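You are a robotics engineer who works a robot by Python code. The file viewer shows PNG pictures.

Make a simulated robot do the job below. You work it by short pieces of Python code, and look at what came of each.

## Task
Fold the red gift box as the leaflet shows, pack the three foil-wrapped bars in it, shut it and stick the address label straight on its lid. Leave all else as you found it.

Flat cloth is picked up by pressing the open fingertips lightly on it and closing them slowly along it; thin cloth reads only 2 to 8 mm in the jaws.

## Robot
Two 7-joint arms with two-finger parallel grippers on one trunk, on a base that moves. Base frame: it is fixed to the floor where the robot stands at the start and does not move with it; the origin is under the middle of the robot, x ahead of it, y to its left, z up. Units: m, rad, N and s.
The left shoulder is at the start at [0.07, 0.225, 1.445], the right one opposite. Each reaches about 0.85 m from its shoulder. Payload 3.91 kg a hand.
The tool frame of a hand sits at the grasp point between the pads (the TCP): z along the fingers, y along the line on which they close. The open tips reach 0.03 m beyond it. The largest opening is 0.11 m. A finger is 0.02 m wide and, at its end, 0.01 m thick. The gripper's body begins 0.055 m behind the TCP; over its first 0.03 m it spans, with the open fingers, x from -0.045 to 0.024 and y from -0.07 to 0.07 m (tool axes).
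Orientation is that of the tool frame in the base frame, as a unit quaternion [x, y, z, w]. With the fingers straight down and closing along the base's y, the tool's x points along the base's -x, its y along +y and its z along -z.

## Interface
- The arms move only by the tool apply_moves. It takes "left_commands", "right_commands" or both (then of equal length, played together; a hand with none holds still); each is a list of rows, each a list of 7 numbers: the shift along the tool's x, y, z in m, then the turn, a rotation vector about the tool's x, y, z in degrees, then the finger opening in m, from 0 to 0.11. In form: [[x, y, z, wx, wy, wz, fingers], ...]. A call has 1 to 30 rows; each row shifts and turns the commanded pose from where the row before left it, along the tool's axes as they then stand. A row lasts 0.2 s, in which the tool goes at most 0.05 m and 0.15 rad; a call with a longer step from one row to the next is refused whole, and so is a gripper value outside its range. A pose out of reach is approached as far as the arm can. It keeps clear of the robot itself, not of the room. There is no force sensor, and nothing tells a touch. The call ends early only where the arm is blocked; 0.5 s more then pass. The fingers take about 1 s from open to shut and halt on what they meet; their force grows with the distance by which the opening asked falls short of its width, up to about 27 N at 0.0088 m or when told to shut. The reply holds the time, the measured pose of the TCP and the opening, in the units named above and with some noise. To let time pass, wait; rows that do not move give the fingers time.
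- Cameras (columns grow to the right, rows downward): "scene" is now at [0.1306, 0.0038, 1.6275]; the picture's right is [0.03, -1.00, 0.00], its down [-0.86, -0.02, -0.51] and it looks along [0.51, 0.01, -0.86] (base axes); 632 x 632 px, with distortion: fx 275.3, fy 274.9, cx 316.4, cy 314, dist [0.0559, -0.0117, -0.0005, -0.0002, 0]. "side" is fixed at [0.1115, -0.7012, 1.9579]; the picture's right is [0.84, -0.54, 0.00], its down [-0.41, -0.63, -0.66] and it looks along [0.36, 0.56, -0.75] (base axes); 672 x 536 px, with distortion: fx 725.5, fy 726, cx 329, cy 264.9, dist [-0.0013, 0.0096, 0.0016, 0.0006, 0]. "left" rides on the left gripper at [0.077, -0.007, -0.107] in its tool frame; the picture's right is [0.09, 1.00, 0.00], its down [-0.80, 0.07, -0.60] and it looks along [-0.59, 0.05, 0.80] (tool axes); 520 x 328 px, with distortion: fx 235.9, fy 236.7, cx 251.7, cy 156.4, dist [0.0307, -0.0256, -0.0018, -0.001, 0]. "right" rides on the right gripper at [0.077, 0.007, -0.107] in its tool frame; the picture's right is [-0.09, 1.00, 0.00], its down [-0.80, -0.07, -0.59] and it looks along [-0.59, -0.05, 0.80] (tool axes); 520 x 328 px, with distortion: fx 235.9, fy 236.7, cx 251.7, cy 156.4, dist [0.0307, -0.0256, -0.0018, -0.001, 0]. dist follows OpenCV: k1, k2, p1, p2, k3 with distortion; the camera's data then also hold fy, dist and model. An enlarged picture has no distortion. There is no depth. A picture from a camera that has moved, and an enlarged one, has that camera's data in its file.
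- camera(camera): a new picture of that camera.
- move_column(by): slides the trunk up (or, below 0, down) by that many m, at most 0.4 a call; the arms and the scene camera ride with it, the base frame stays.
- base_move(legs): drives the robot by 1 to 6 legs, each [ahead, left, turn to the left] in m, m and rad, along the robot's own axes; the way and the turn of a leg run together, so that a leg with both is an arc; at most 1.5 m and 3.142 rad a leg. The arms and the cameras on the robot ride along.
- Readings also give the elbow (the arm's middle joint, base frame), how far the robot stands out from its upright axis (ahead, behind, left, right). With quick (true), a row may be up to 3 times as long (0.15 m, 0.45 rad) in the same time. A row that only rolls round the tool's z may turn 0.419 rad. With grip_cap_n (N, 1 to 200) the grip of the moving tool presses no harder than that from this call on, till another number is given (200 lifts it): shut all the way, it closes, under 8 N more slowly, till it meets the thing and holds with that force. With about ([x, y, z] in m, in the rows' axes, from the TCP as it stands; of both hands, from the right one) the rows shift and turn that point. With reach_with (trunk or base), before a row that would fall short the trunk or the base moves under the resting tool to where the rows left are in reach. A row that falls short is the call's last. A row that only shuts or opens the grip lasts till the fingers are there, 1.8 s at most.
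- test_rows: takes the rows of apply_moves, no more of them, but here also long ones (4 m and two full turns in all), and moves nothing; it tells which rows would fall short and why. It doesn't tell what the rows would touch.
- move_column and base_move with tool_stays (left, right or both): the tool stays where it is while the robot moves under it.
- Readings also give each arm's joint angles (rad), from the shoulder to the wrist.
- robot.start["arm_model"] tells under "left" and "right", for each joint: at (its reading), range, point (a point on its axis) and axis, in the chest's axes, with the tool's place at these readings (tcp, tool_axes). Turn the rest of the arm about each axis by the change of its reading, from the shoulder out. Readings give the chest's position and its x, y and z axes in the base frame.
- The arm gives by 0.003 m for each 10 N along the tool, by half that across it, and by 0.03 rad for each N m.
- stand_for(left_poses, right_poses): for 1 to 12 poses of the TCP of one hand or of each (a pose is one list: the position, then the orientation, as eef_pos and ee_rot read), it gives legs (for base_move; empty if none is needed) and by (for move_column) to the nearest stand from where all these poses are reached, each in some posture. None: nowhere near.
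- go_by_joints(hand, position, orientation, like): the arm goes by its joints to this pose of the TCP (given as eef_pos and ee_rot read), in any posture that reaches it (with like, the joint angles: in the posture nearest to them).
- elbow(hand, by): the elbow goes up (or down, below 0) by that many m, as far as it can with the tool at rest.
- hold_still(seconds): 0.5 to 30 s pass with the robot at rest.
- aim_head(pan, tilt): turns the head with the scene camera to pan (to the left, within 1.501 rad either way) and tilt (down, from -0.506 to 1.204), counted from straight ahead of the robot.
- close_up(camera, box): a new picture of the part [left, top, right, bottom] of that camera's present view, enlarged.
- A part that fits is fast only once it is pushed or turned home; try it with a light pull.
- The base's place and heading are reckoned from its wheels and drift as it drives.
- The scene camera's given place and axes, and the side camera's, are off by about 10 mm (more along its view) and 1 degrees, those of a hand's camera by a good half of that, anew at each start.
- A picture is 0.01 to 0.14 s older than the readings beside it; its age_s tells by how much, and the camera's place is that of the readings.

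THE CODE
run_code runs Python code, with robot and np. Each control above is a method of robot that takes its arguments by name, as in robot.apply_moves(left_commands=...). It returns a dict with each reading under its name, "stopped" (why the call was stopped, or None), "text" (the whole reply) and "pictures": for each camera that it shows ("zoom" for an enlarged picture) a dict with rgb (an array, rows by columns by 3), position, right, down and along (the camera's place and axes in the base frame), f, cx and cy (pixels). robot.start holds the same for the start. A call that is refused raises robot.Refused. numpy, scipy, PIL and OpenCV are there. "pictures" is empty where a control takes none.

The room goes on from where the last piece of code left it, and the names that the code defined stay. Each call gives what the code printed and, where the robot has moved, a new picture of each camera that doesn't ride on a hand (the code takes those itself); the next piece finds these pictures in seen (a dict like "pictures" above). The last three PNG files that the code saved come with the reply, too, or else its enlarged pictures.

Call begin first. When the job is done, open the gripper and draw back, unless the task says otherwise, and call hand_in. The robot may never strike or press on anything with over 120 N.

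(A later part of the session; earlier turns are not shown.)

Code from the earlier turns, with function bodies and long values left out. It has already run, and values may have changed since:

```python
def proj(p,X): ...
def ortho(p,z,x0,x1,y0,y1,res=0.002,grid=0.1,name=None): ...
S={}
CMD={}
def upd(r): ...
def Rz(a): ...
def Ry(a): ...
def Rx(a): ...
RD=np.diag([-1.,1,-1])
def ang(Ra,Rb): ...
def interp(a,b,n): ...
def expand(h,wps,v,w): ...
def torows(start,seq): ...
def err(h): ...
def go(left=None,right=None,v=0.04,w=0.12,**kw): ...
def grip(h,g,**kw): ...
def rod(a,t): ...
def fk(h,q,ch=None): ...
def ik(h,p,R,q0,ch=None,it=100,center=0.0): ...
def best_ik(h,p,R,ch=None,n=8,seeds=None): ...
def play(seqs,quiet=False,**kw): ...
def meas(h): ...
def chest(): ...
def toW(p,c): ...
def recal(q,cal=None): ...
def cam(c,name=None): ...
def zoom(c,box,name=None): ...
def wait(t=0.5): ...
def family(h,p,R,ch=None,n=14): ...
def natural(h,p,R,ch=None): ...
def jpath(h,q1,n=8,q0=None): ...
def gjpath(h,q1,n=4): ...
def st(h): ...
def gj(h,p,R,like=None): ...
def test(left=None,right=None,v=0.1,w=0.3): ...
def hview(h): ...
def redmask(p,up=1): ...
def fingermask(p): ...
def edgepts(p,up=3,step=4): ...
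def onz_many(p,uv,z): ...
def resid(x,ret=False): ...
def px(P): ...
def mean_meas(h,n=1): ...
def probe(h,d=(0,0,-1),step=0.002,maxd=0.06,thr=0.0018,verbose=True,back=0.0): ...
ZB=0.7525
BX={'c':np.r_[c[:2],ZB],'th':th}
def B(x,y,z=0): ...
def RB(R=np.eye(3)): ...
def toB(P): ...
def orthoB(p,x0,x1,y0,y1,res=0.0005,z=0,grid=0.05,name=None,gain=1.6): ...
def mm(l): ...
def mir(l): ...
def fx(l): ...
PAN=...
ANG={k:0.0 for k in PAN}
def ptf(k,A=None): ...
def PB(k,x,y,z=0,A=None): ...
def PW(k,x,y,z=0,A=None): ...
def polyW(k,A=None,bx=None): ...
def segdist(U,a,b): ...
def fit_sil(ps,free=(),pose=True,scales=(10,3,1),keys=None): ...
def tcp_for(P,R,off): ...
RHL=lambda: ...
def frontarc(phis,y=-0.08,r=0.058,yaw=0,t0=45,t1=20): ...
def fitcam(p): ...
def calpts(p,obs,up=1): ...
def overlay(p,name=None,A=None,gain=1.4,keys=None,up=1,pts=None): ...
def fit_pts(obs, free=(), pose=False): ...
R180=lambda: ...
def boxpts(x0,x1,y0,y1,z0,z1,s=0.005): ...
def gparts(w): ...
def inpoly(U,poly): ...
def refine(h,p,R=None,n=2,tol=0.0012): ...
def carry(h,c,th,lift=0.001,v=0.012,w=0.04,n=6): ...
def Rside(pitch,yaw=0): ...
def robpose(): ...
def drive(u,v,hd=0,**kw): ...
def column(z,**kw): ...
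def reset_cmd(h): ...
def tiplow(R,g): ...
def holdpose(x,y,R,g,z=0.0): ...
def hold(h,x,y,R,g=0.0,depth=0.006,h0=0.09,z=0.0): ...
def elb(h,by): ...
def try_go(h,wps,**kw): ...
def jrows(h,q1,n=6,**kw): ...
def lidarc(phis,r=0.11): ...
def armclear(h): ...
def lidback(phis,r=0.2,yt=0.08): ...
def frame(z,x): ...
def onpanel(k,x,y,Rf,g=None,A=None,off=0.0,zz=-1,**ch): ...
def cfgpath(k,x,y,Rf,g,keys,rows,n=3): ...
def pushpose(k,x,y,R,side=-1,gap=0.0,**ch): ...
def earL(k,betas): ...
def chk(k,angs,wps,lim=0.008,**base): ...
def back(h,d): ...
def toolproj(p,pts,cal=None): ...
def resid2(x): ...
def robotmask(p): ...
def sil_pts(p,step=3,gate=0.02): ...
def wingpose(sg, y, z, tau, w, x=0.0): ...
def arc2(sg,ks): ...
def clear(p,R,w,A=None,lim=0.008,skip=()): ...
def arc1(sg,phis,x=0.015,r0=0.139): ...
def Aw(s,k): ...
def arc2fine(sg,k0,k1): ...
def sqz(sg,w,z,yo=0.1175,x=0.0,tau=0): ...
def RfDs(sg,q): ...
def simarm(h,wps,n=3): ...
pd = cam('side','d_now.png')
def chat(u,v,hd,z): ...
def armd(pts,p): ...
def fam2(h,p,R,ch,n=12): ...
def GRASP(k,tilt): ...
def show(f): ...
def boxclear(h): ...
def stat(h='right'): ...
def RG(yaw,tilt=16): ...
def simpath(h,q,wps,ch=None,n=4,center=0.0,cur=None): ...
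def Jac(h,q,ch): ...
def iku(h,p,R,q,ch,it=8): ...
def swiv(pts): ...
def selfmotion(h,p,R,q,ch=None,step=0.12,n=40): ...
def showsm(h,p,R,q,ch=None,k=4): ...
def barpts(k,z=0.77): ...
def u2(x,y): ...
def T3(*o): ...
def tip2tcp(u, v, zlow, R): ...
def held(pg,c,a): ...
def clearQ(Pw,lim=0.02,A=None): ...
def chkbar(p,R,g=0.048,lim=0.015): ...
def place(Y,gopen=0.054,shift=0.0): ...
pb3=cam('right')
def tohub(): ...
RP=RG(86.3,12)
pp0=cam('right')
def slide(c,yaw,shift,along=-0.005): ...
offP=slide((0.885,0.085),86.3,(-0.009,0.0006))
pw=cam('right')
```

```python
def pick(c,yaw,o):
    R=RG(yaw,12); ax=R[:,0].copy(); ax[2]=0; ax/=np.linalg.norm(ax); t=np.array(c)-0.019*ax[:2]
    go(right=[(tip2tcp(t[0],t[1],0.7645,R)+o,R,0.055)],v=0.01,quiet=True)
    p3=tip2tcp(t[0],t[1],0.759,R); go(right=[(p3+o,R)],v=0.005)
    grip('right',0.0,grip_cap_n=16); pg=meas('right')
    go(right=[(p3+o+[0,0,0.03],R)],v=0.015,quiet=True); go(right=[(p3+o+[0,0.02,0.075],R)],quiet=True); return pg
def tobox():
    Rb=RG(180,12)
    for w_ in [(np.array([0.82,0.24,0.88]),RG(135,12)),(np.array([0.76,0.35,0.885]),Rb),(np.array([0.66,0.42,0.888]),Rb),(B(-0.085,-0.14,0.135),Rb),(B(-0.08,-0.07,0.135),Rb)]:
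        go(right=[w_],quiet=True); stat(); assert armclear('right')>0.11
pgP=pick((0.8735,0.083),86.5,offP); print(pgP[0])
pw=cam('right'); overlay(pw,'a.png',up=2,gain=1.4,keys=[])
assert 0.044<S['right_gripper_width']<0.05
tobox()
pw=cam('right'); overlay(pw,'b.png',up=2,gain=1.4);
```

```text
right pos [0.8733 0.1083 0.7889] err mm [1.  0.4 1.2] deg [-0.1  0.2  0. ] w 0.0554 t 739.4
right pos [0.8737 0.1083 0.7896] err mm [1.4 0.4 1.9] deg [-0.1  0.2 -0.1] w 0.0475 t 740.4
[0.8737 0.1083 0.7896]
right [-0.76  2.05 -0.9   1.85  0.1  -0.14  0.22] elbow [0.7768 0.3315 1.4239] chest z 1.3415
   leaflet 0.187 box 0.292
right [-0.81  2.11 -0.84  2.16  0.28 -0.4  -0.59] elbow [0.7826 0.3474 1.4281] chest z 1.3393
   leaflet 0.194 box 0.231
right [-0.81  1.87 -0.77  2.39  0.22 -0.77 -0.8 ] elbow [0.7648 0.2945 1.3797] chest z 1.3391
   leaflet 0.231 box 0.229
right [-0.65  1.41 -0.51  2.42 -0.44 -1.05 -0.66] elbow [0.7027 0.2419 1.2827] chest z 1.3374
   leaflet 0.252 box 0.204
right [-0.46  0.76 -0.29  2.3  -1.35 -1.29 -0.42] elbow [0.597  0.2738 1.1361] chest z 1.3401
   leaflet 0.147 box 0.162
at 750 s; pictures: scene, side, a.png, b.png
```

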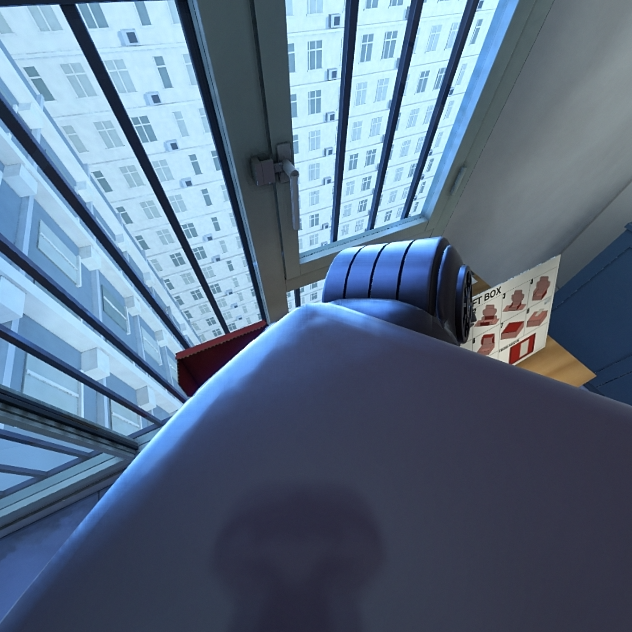

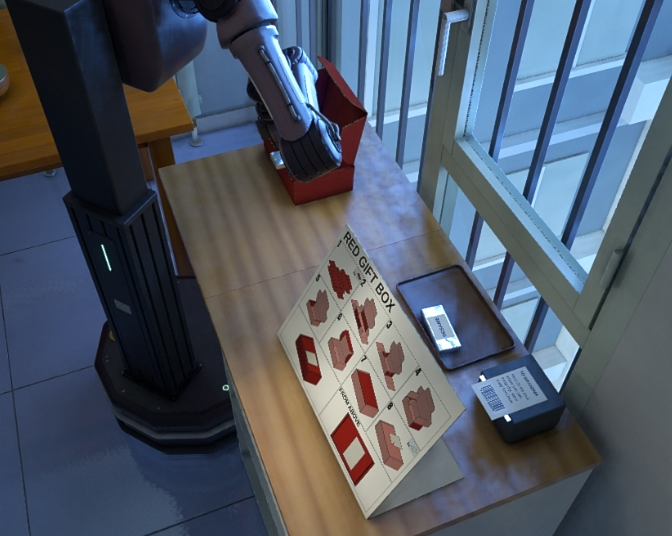

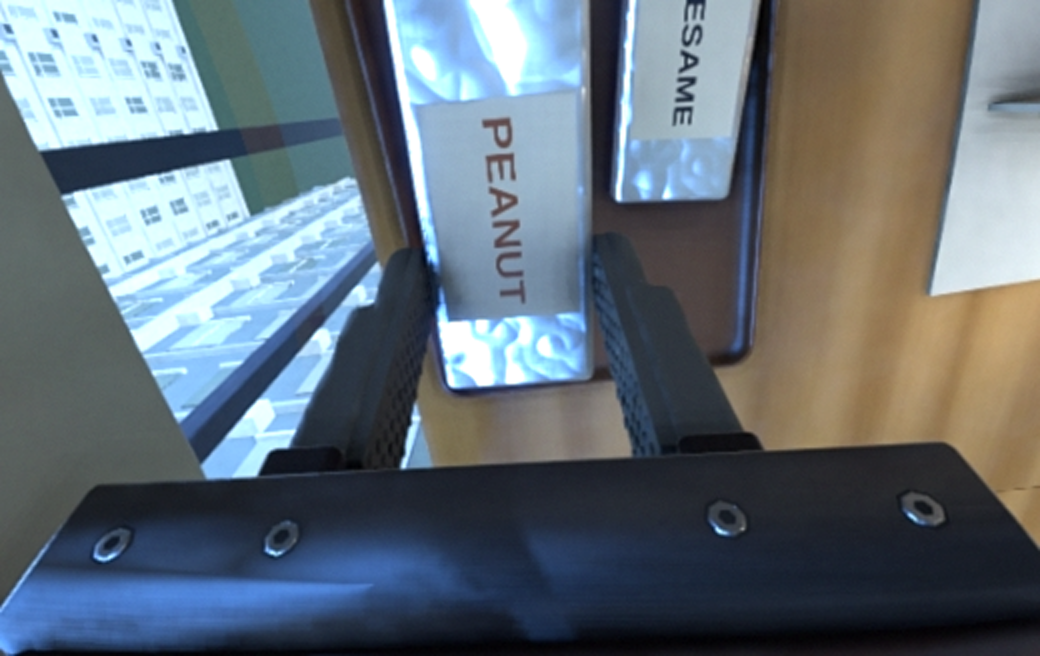

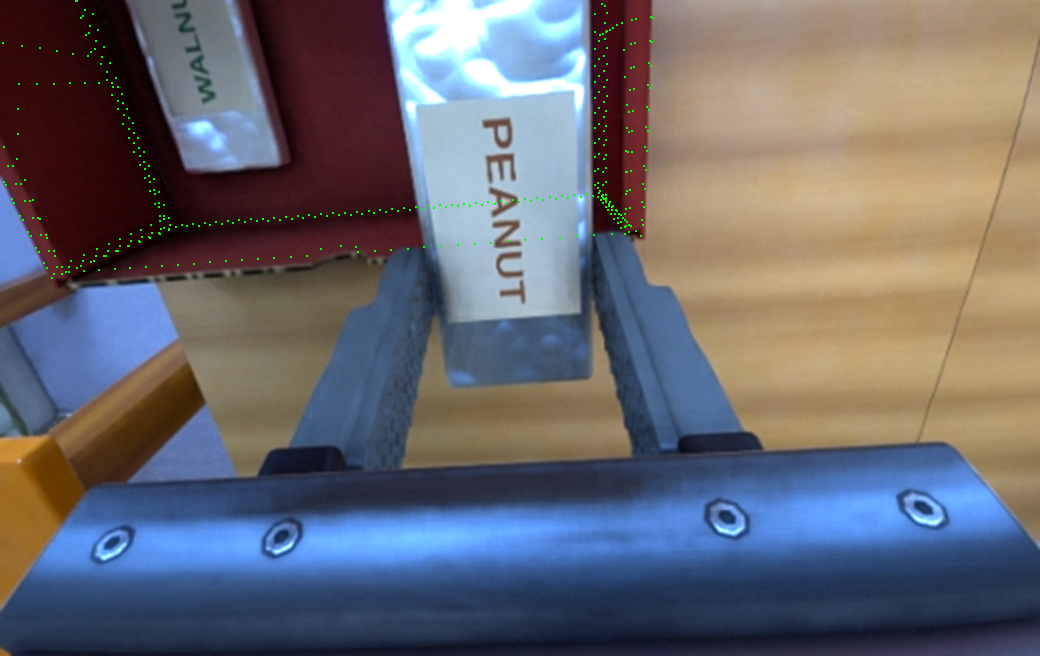

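```python
def place(Y,X=-0.017,gopen=0.054,shift=0.0,z=0.036):
    Rb=RB(RG(180,12))
    wps=[(B(-0.06,Y,0.13),Rb),(B(-0.037,Y,0.118),Rb),(B(-0.027,Y,0.10),Rb),(B(-0.02,Y,0.08),Rb),(B(X,Y,0.05),Rb)]
    d=simarm('right',wps); print('sim',d); assert d>0.11
    go(right=wps[:3],v=0.015,quiet=True); stat(); go(right=wps[3:],v=0.015,quiet=True); stat()
    refine('right',B(X,Y,0.05)); o=CMD['right'][0]-B(X,Y,0.05)
    go(right=[(B(X,Y,z)+o,Rb)],v=0.005)
    go(right=[(B(X,Y+shift,z)+o,Rb,gopen)]); wait(0.5)
    go(right=[(B(X,Y+shift,0.06)+o,Rb)],v=0.01,quiet=True)
    go(right=[(B(-0.02,Y+shift,0.085),Rb),(B(-0.04,Y*0.8,0.11),Rb)],v=0.02,quiet=True)
place(-0.063,shift=0.001); stat()
pb3=cam('right'); overlay(pb3,'a.png',up=2); orthoB(pb3,-0.09,0.09,-0.13,0.13,res=0.0003,z=0.015,grid=0.02,name='b.png');
```

```text
sim 0.146
right [-0.37  0.85 -0.35  2.13 -1.03 -1.15 -0.7 ] elbow [0.6274 0.2708 1.1464] chest z 1.34
   leaflet 0.153 box 0.115
right [-0.29  0.91 -0.55  1.98 -0.67 -1.07 -0.91] elbow [0.646 0.277 1.151] chest z 1.34
   leaflet 0.162 box 0.099
right refined [-2.6  0.4  1.3]
right pos [0.7069 0.5845 0.7887] err mm [ 0.4 -0.   1.2] deg [-0.  -0.   0.3] w 0.0473 t 754.9
right pos [0.7067 0.5852 0.7883] err mm [ 0.2 -0.3  0.8] deg [-0.   0.1  0.3] w 0.0566 t 756.1
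right [-0.38  0.74 -0.3   2.16 -1.17 -1.23 -0.64] elbow [0.6053 0.2828 1.1215] chest z 1.3401
   leaflet 0.147 box 0.124
at 759 s; pictures: scene, side, a.png, b.png
```

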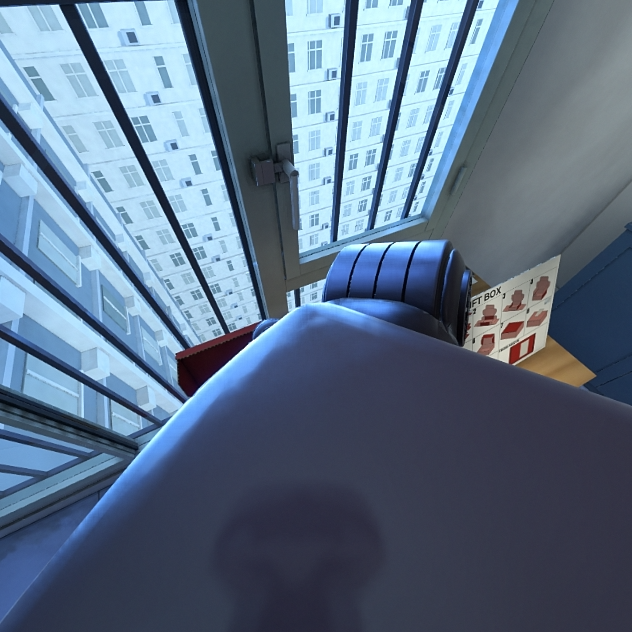

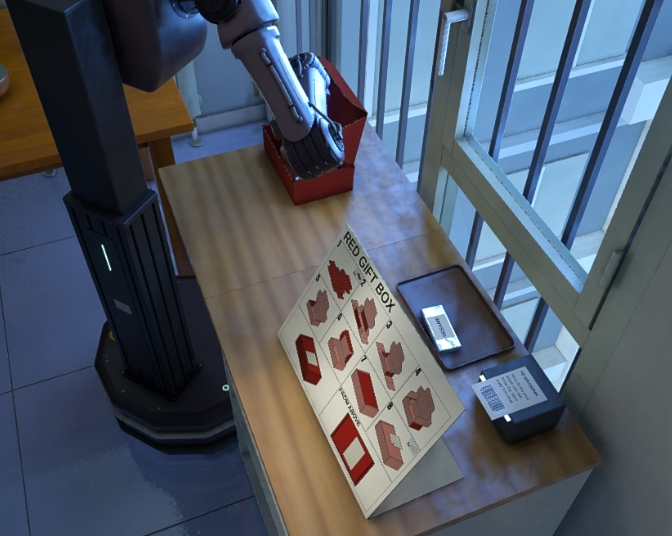

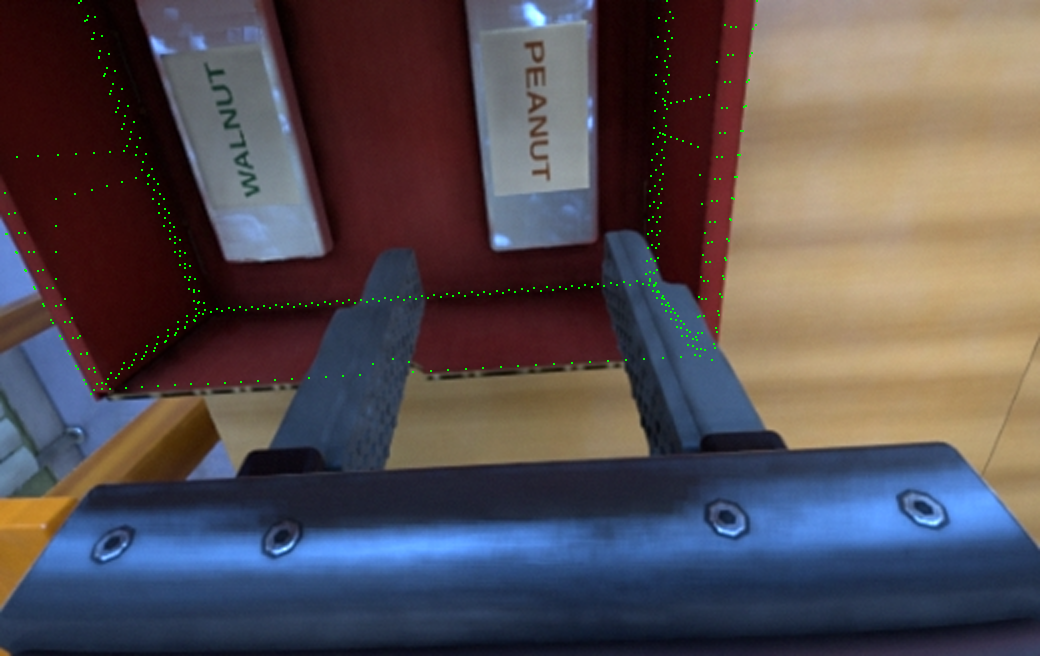

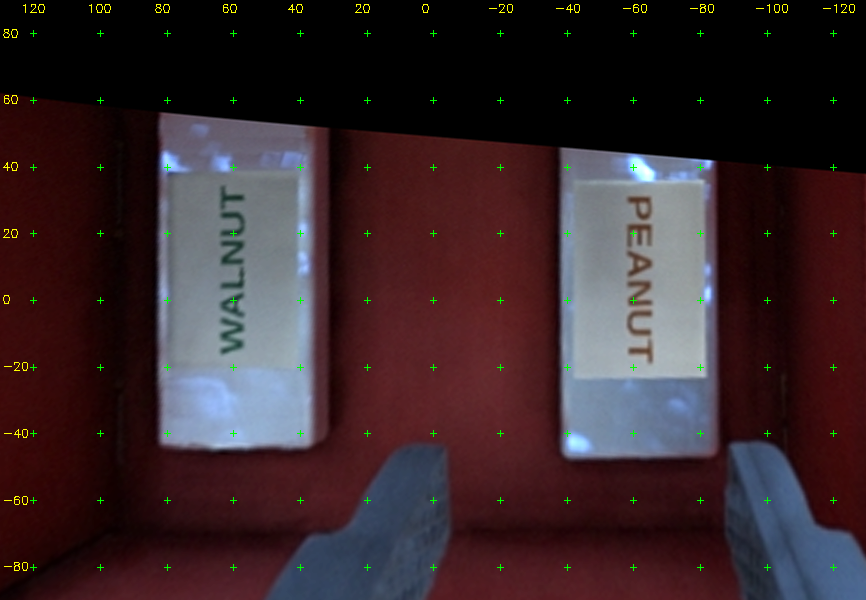

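```python
tohub()
go(right=[(np.array([0.81,0.24,0.875]),RG(135,12))],quiet=True); stat()
go(right=[(np.array([0.81,0.10,0.85]),RG(84,12))],quiet=True); stat()
pp0=cam('right'); ortho(pp0,0.769,0.76,0.94,-0.02,0.2,res=0.0003,grid=0.02,name='a.png');
offS=slide((0.802,0.0725),84,(0.02,-0.002))
pw=cam('right'); 
ortho(pw,0.769,0.76,0.94,-0.02,0.2,res=0.0003,grid=0.02,name='b.png'); stat()
```

```text
right [-0.48  0.5  -0.13  2.23 -1.42 -1.37 -0.63] elbow [0.5408 0.3009 1.0971] chest z 1.3402
   leaflet 0.168 box 0.144
right [-0.55  0.7  -0.21  2.32 -1.23 -1.31 -0.6 ] elbow [0.5697 0.2632 1.1337] chest z 1.3402
   leaflet 0.151 box 0.168
right [-0.75  1.4  -0.43  2.42 -0.41 -1.06 -0.71] elbow [0.6972 0.2353 1.2867] chest z 1.34
   leaflet 0.249 box 0.21
right [-0.87  1.86 -0.71  2.37  0.22 -0.77 -0.8 ] elbow [0.7678 0.2957 1.3768] chest z 1.341
   leaflet 0.228 box 0.228
right [-0.77  2.05 -0.83  2.13  0.22 -0.39 -0.61] elbow [0.7774 0.3316 1.4214] chest z 1.341
   leaflet 0.195 box 0.227
right [-0.65  1.99 -0.96  1.85  0.05 -0.15  0.15] elbow [0.7647 0.3119 1.4194] chest z 1.3414
   leaflet 0.178 box 0.292
right [-0.55  1.76 -1.12  1.39 -0.07  0.21  0.87] elbow [0.7417 0.2688 1.3699] chest z 1.3414
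   leaflet 0.183 box 0.399
right refined [ 0.1 -0.6 -0.8]
right pos [0.8043 0.0858 0.7953] err mm [1.5 2.7 1.5] deg [-0.1  0.2  0.1] w 0.0623 t 771.3
right pos [0.8043 0.0855 0.7954] err mm [1.4 2.4 1.6] deg [-0.1  0.5  0.1] w 0.0512 t 772.0
right pos [0.828  0.0822 0.7952] err mm [2.7 1.3 1.4] deg [-0.1  0.5  0.1] w 0.0512 t 773.6
right [-0.44  1.48 -1.    1.05 -0.28  0.27  0.65] elbow [0.7131 0.2465 1.3005] chest z 1.3409
   leaflet 0.188 box 0.392
at 774 s; pictures: scene, side, a.png, b.png
```

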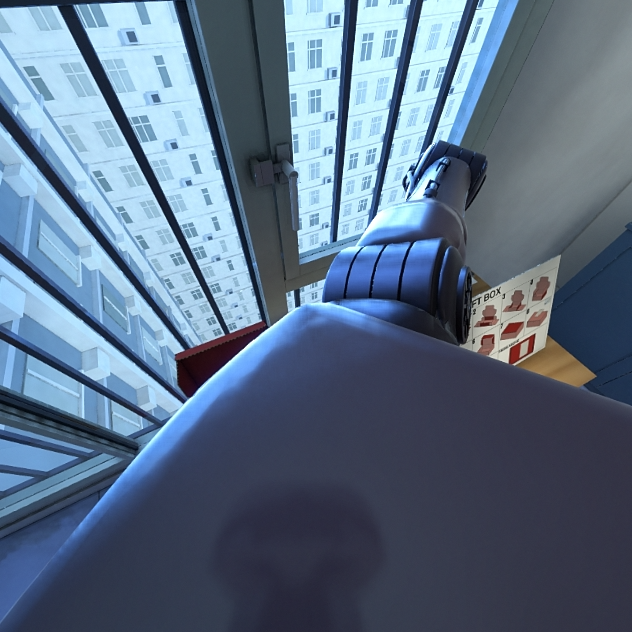

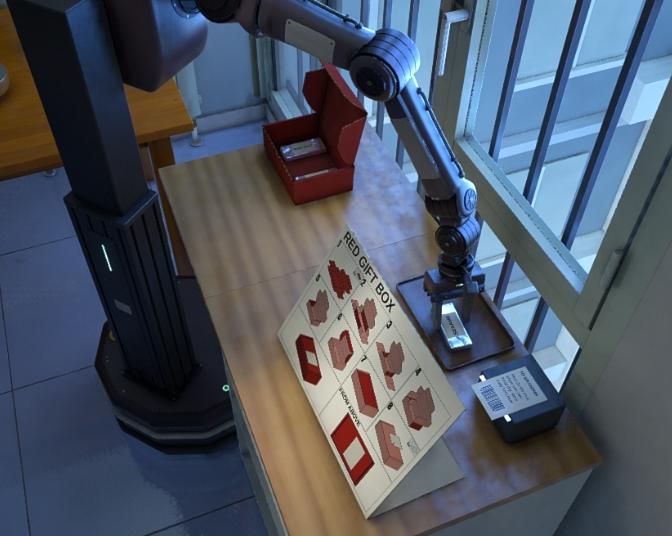

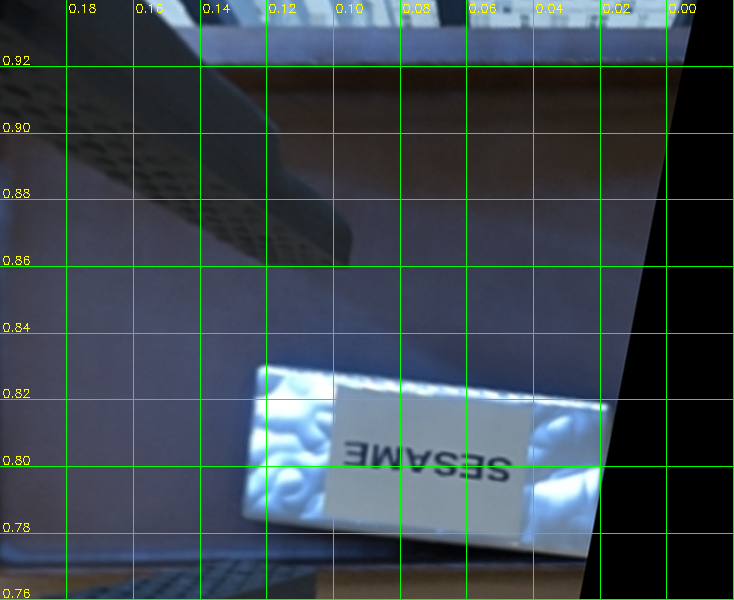

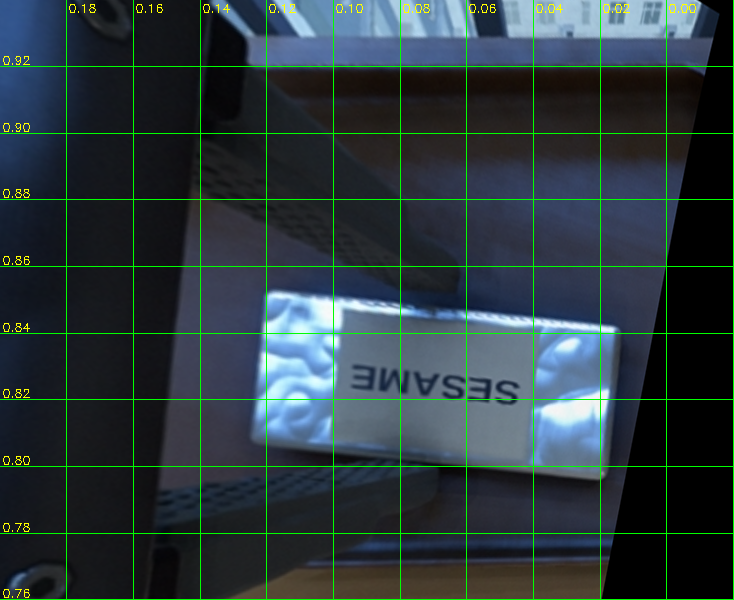

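```python
pgS=pick((0.8235,0.0695),84,offS); print(pgS[0])
assert 0.044<S['right_gripper_width']<0.05
tobox()
go(right=[(B(-0.06,-0.001,0.13),RB(RG(180,12)))],quiet=True); stat()
pw=cam('right'); overlay(pw,'a.png',up=2,gain=1.4); orthoB(pw,-0.09,0.09,-0.13,0.13,res=0.0003,z=0.015,grid=0.02,name='b.png');
```

```text
right pos [0.8274 0.0951 0.79  ] err mm [1.6 1.1 1.7] deg [-0.1  0.   0.3] w 0.0554 t 775.3
right pos [0.8277 0.0947 0.79  ] err mm [1.9 0.6 1.7] deg [-0.2  0.2  0.2] w 0.0476 t 776.4
[0.8277 0.0947 0.79  ]
right [-0.63  2.01 -0.97  1.84  0.04 -0.12  0.16] elbow [0.7677 0.3116 1.4264] chest z 1.3403
   leaflet 0.188 box 0.292
right [-0.75  2.06 -0.85  2.14  0.21 -0.39 -0.61] elbow [0.7774 0.3334 1.4276] chest z 1.3407
   leaflet 0.197 box 0.227
right [-0.84  1.87 -0.74  2.38  0.21 -0.77 -0.79] elbow [0.7691 0.2965 1.3826] chest z 1.3426
   leaflet 0.233 box 0.23
right [-0.68  1.4  -0.49  2.41 -0.43 -1.05 -0.69] elbow [0.6974 0.2369 1.2827] chest z 1.3426
   leaflet 0.252 box 0.206
right [-0.48  0.79 -0.3   2.3  -1.24 -1.28 -0.48] elbow [0.5983 0.266  1.1412] chest z 1.3397
   leaflet 0.15 box 0.164
right [-0.41  0.24 -0.13  2.14 -1.36 -1.56 -0.86] elbow [0.4977 0.359  1.0623] chest z 1.3393
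   leaflet 0.226 box 0.138
at 789 s; pictures: scene, side, a.png, b.png
```

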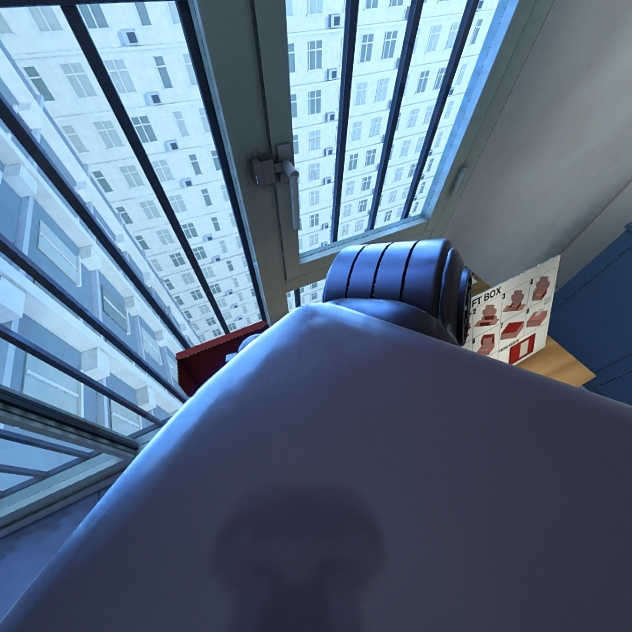

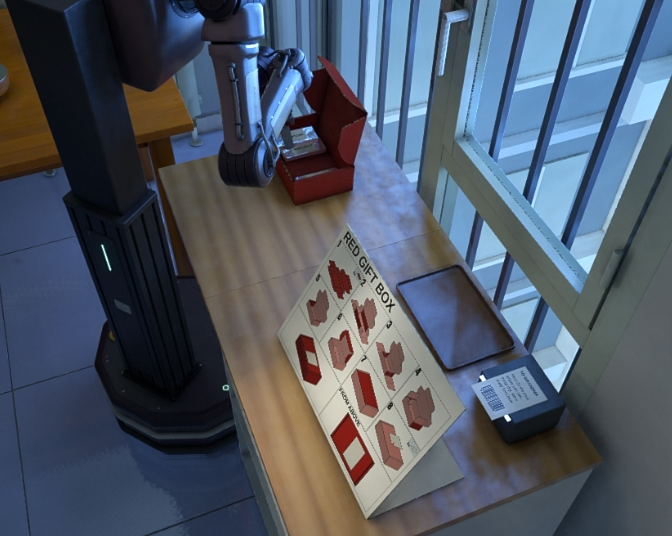

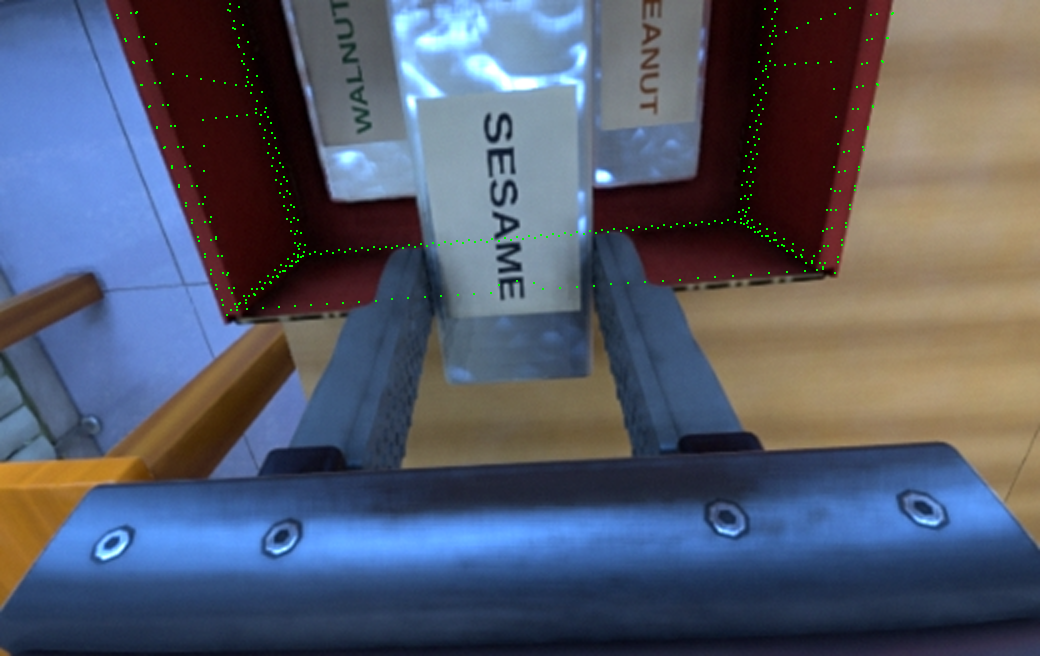

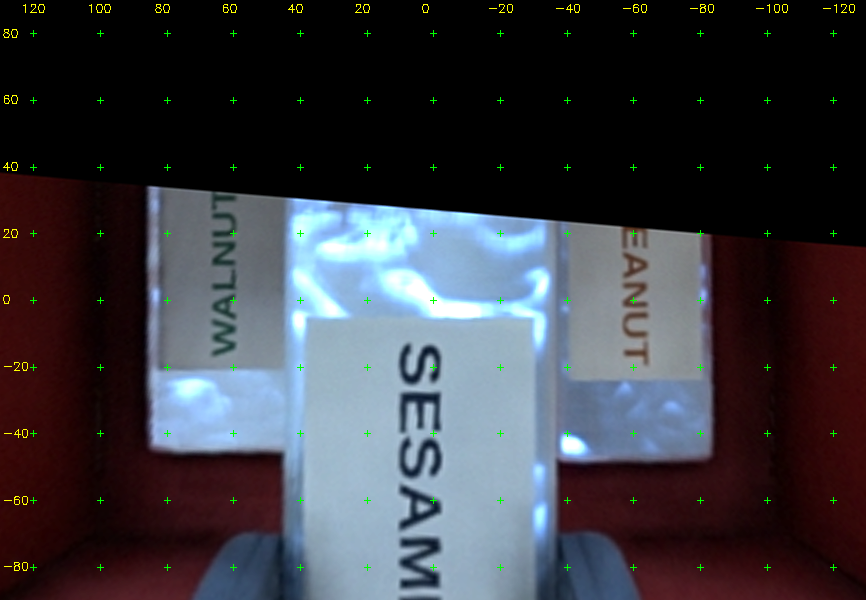

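```python
place(0.0005,X=-0.018,gopen=0.052); stat()
pb3=cam('right'); overlay(pb3,'a.png',up=2); orthoB(pb3,-0.09,0.09,-0.13,0.13,res=0.0003,z=0.015,grid=0.02,name='b.png');
```

```text
sim 0.168
right [-0.3   0.47 -0.25  2.02 -1.14 -1.39 -0.88] elbow [0.5645 0.3342 1.0773] chest z 1.3403
   leaflet 0.178 box 0.105
right [-0.15  0.69 -0.57  1.88 -0.79 -1.2  -0.92] elbow [0.6306 0.3267 1.101 ] chest z 1.3403
   leaflet 0.167 box 0.088
right refined [1.1 0.2 0.5]
right pos [0.7077 0.6494 0.7901] err mm [-0.1  0.3  2.4] deg [-0.   0.1  0.3] w 0.0471 t 793.6
right pos [0.7083 0.6497 0.7885] err mm [0.4 0.6 0.8] deg [-0.3  0.2  0.4] w 0.0515 t 795.2
right [-0.33  0.41 -0.22  2.06 -1.24 -1.44 -0.84] elbow [0.5503 0.3467 1.0737] chest z 1.3403
   leaflet 0.189 box 0.115
at 798 s; pictures: scene, side, a.png, b.png
```

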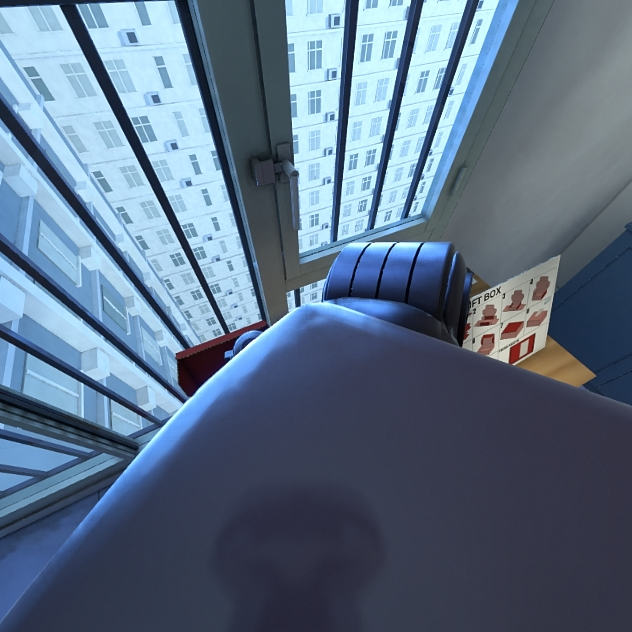

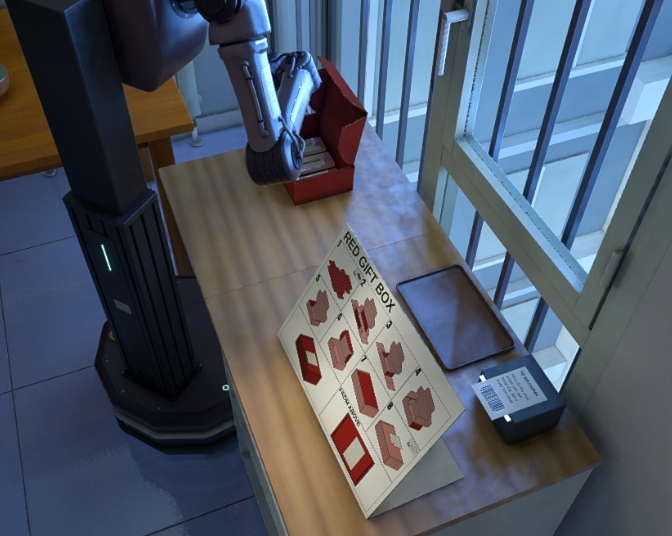

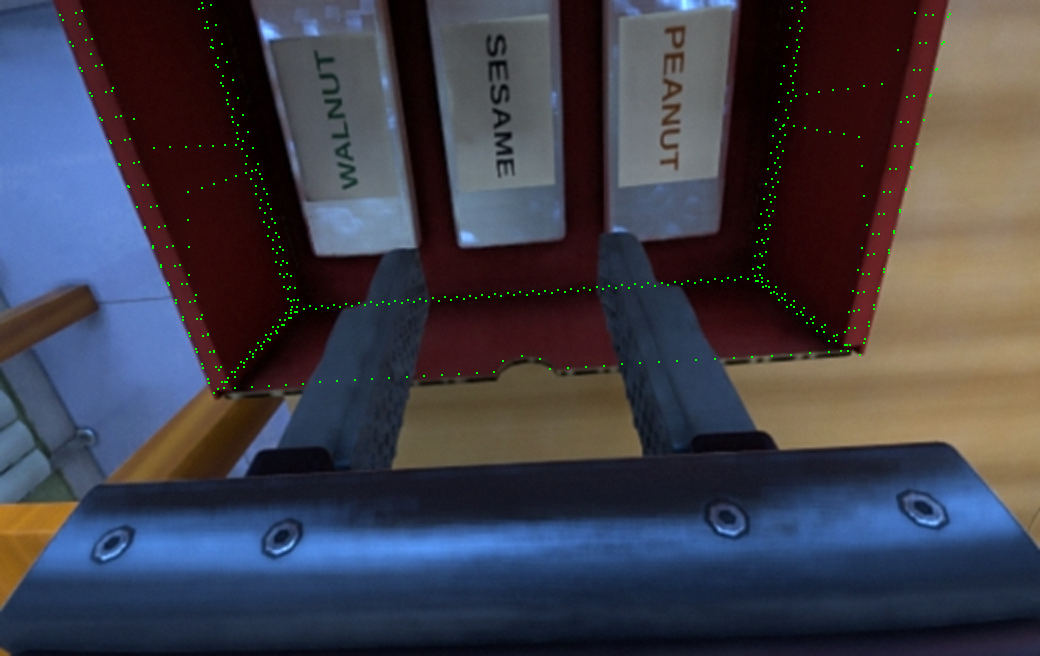

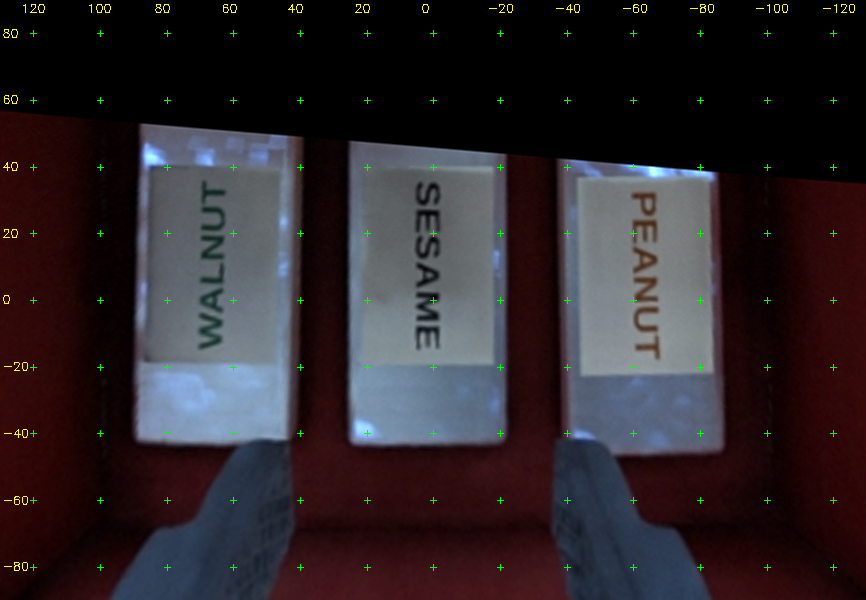

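```python
go(right=[(B(-0.06,0,0.13),RG(180,12)),(B(-0.12,0.03,0.15),RG(180,12))],quiet=True); stat()
for k in PAN: print(k,PAN[k])
print(ANG)
```

```text
right [-0.42  0.24 -0.36  2.21 -1.1  -1.72 -0.92] elbow [0.492  0.3601 1.0666] chest z 1.3408
   leaflet 0.232 box 0.195
base (None, None, None, [(-74, -116), (-74, 116), (74, 116), (74, -116)])
F ('base', (-74, 0), (0, 1, 0), [(-74, 113), (-145, 113), (-145, 10), (-138, 7), (-135, 0), (-138, -7), (-145, -10), (-145, -113), (-74, -113)])
K ('base', (74, 0), (0, -1, 0), [(74, 113), (145.5, 113), (145.5, -113), (74, -113)])
lid ('K', (145.5, 0), (0, -1, 0), [(145.5, 105), (290, 105), (290, -105), (145.5, -105)])
tuck ('lid', (290, 0), (0, -1, 0), [(290, 99.5), (337, 99.5), (348, 96), (353.5, 90), (355.5, 81), (355.5, -81), (353.5, -90), (348, -96), (337, -99.5), (290, -99.5)])
eFL ('F', (0, 113), (1, 0, 0), [(-77.5, 113), (-77.5, 180), (-80, 182), (-127, 182), (-140, 157), (-143, 113)])
eKL ('K', (0, 113), (1, 0, 0), [(77.5, 113), (77.5, 180), (80, 182), (127, 182), (140, 157), (143, 113)])
oL ('base', (0, 116), (1, 0, 0), [(-75.5, 116), (-75.5, 187), (75.5, 187), (75.5, 116)])
sL ('oL', (0, 187), (1, 0, 0), [(-71.5, 187), (-71.5, 193.5), (71.5, 193.5), (71.5, 187)])
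iL ('sL', (0, 193.5), (1, 0, 0), [(-71, 193.5), (-68.5, 262.5), (68.5, 262.5), (71, 193.5)])
dL ('lid', (0, 105), (1, 0, 0), [(148, 105), (151, 117), (158.5, 130), (181, 149), (210, 166), (261.5, 166), (283.5, 105)])
eFR ('F', (0, -113), (-1, 0, 0), [(-77.5, -113), (-77.5, -180), (-80, -182), (-127, -182), (-140, -157), (-143, -113)])
eKR ('K', (0, -113), (-1, 0, 0), [(77.5, -113), (77.5, -180), (80, -182), (127, -182), (140, -157), (143, -113)])
oR ('base', (0, -116), (-1, 0, 0), [(-75.5, -116), (-75.5, -187), (75.5, -187), (75.5, -116)])
sR ('oR', (0, -187), (-1, 0, 0), [(-71.5, -187), (-71.5, -193.5), (71.5, -193.5), (71.5, -187)])
iR ('sR', (0, -193.5), (-1, 0, 0), [(-71, -193.5), (-68.5, -262.5), (68.5, -262.5), (71, -193.5)])
dR ('lid', (0, -105), (-1, 0, 0), [(148, -105), (151, -117), (158.5, -130), (181, -149), (210, -166), (261.5, -166), (283.5, -105)])
{'base': 0.0, 'F': np.float64(89.50306862963579), 'K': 85.3, 'lid': np.float64(-8.222807425216693), 'tuck': np.float64(60.21392354020315), 'eFL': 92, 'eKL': 90, 'oL': np.float64(89.97966539343388), 'sL': 90, 'iL': 90, 'dL': np.float64(80.51656809349338), 'eFR': 90, 'eKR': 90, 'oR': np.float64(88.01874921034401), 'sR': 90, 'iR': 90, 'dR': np.float64(80.71940323473176)}
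at 800 s; pictures: scene, side
```

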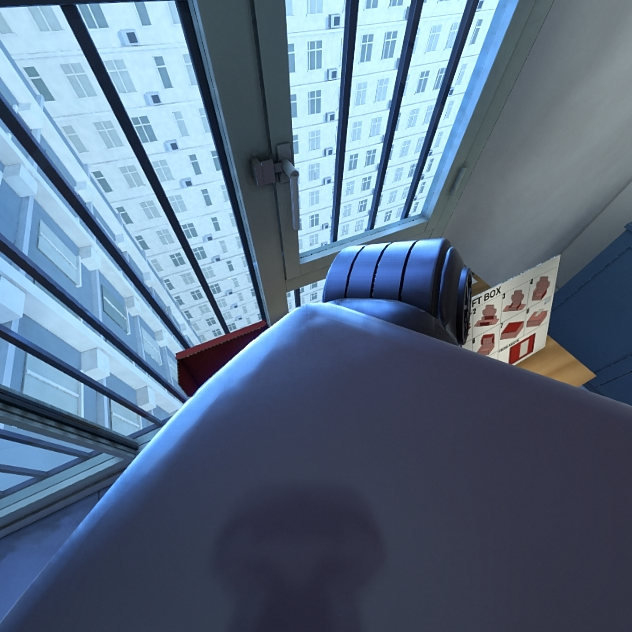

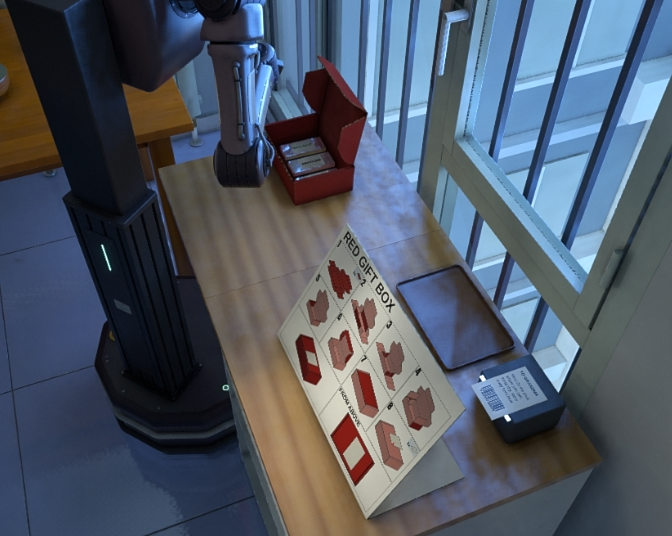

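```python
drive(0.17,0.605,40); print(meas('left')[0],meas('right')[0],armclear('right'))
drive(0.17,0.605,0); upd(robot.aim_head(pan=0.0,tilt=1.0)); column(1.29)
print(meas('left')[0],meas('right')[0],armclear('right')); st('left'); st('right')
ps=cam('scene'); c=proj(ps,B(0,0,0.1)[None])[0]
zs=zoom('scene',[c[0]-85,c[1]-85,c[0]+85,c[1]+85])
fit_sil([zs],scales=(8,4,2,1)); overlay(zs,'a.png');
```

```text
drive None (array([0.1634, 0.6114, 0.    ]), np.float64(39.99245410013146))
[0.3491 1.0272 1.0271] [0.4421 0.6802 0.9046] 0.338
drive None (array([0.1716, 0.5968, 0.    ]), np.float64(-1.6042818263663048))
column None 1.2907
[0.5875 0.7955 0.9774] [0.4277 0.4723 0.854 ] 0.308
left [ 0.44  1.06 -0.72  2.35 -1.3  -0.98 -0.78] elbow [0.3361 1.0782 1.154 ] chest z 1.2907
right [-0.42  0.25 -0.36  2.2  -1.11 -1.71 -0.92] elbow [0.1307 0.3103 1.0165] chest z 1.2907
box [0.7161 0.638  0.7525] -0.27 {} med 0.25
at 809 s; pictures: scene, side, a.png
```

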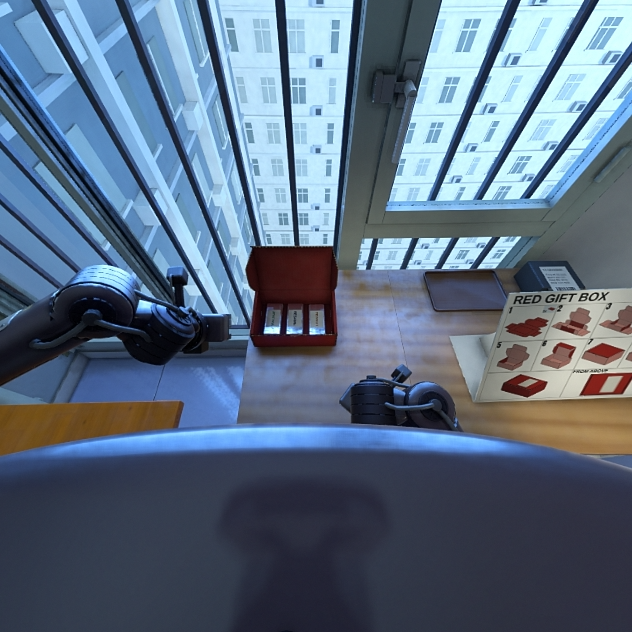

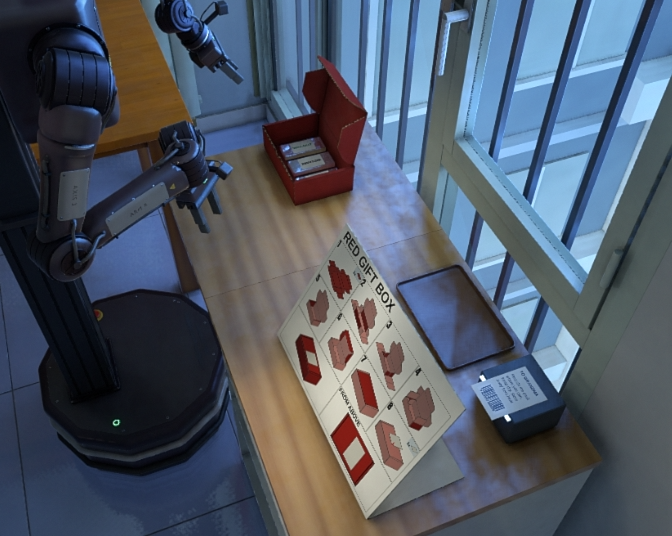

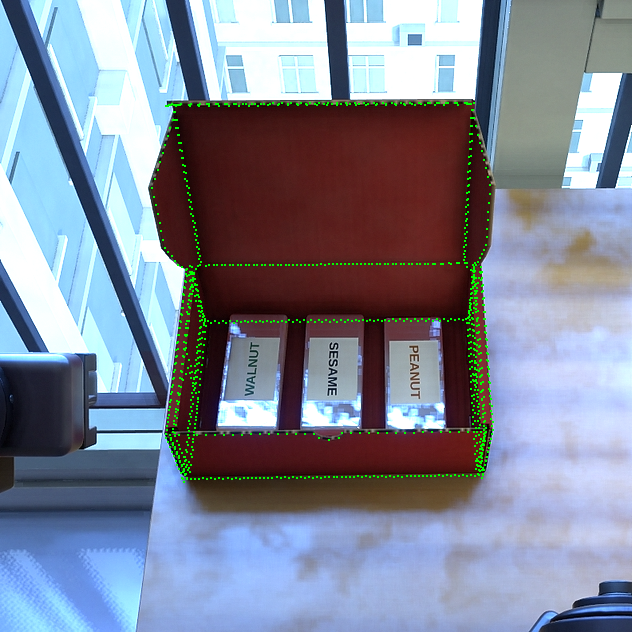

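```python
go(right=[(np.array([0.46,0.38,0.88]),Rz(-60)@Ry(-30)@Rz(180)@RD)]); stat()
Rg=RB(Ry(-35)@Rz(180)@RD); pg=B(-0.03,0.113,0.062)
print(clear(pg,Rg,0.036,lim=0.02))
wps=[(pg-0.10*Rg[:,2]+[0,0.02,0.02],Rg,0.036),(pg-0.06*Rg[:,2],Rg),(pg,Rg)]
pb=toB(pg); Rb_=Rz(-BX['th'])@Rg
ex=[(np.r_[0.716+(0.58-0.716)*s,0.64,ZB]+Rz(-70*s)@pb,Rz(-70*s)@Rb_) for s in (0.25,0.5,0.75,1)]
test(left=wps+ex)
```

```text
right pos [0.4625 0.3782 0.8777] err mm [ 2.5 -1.8 -2.3] deg [ 0.3  0.1 -0. ] w 0.0515 t 810.0
right [-0.35  0.47 -0.35  2.24 -1.03 -1.84 -0.59] elbow [0.1592 0.2455 1.0298] chest z 1.2907
   leaflet 0.213 box 0.326
{'f+:eFL': 15, 'f+:sL': 15, 'f+:iL': 14, 'f-:eFL': 18, 'f-:oL': 14, 'f-:sL': 15}
every row is in reach
at 810 s; pictures: scene, side
```

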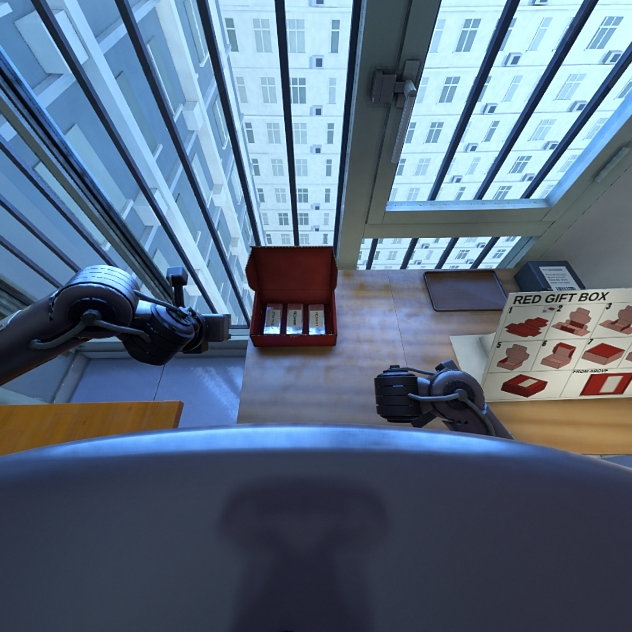

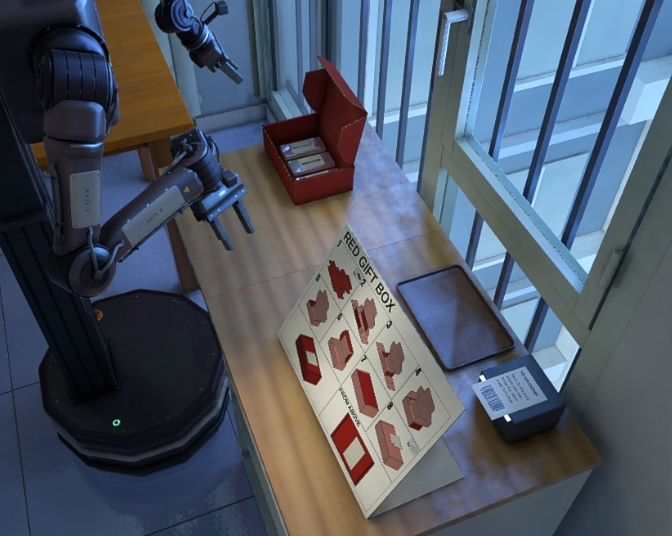

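```python
go(left=wps[:2],quiet=True); go(left=[(pg,Rg)],v=0.02)
grip('left',0.0); print(S['left_gripper_width'])
carry('left',[0.58,0.64],-70.0,lift=0.001,v=0.012,w=0.05,n=10)
print(S['left_gripper_width'])
grip('left',0.036)
go(left=[(CMD['left'][0]-0.08*CMD['left'][1][:,2],None)]); st('left')
def look(free=(),half=85,scales=(6,3,1.5),side=True,name=('a.png','b.png'),pose=True,extra=()):
    ps=cam('scene'); c=proj(ps,B(0,0,0.09)[None])[0]
    zs=zoom('scene',[c[0]-half,c[1]-half,c[0]+half,c[1]+half]); pics=[zs]
    if side:
        c=proj(pd,B(0,0,0.09)[None])[0]; zd=zoom('side',[max(0,c[0]-125),max(0,c[1]-100),max(0,c[0]-125)+250,max(0,c[1]-100)+200]); pics.append(zd)
    fit_sil(pics+list(extra),free=list(free),scales=scales,pose=pose)
    for p,n in zip(pics,name): overlay(p,n)
    return pics
pics=look(free=['lid','tuck'])
```

```text
left pos [0.6869 0.7513 0.8153] err mm [0.2 0.2 0.8] deg [ 0.1 -0.2 -0.1] w 0.036 t 812.6
left pos [0.6866 0.7514 0.8157] err mm [-0.   0.3  1.2] deg [ 0.  -0.  -0.1] w 0.0092 t 813.5
0.0092
every row is in reach
left pos [0.6773 0.7064 0.8174] err mm [ 1.4 -0.4  2.9] deg [-0.1 -0.1  0.3] w 0.0092 t 820.4
0.0092
left pos [0.6768 0.7064 0.8153] err mm [ 0.9 -0.4  0.8] deg [-0.1 -0.1  0.3] w 0.036 t 821.1
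left pos [0.6605 0.7483 0.88  ] err mm [ 0.3 -1.6 -0. ] deg [-0.1 -0.1  0.3] w 0.036 t 822.0
left [ 0.87  1.   -1.29  1.72 -0.78 -0.02 -2.27] elbow [0.3901 1.0619 1.1813] chest z 1.2914
box [0.5834 0.6358 0.7525] -69.42 {'lid': np.float64(-7.8), 'tuck': np.float64(58.3)} med 0.77
at 822 s; pictures: scene, side, a.png, b.png
```

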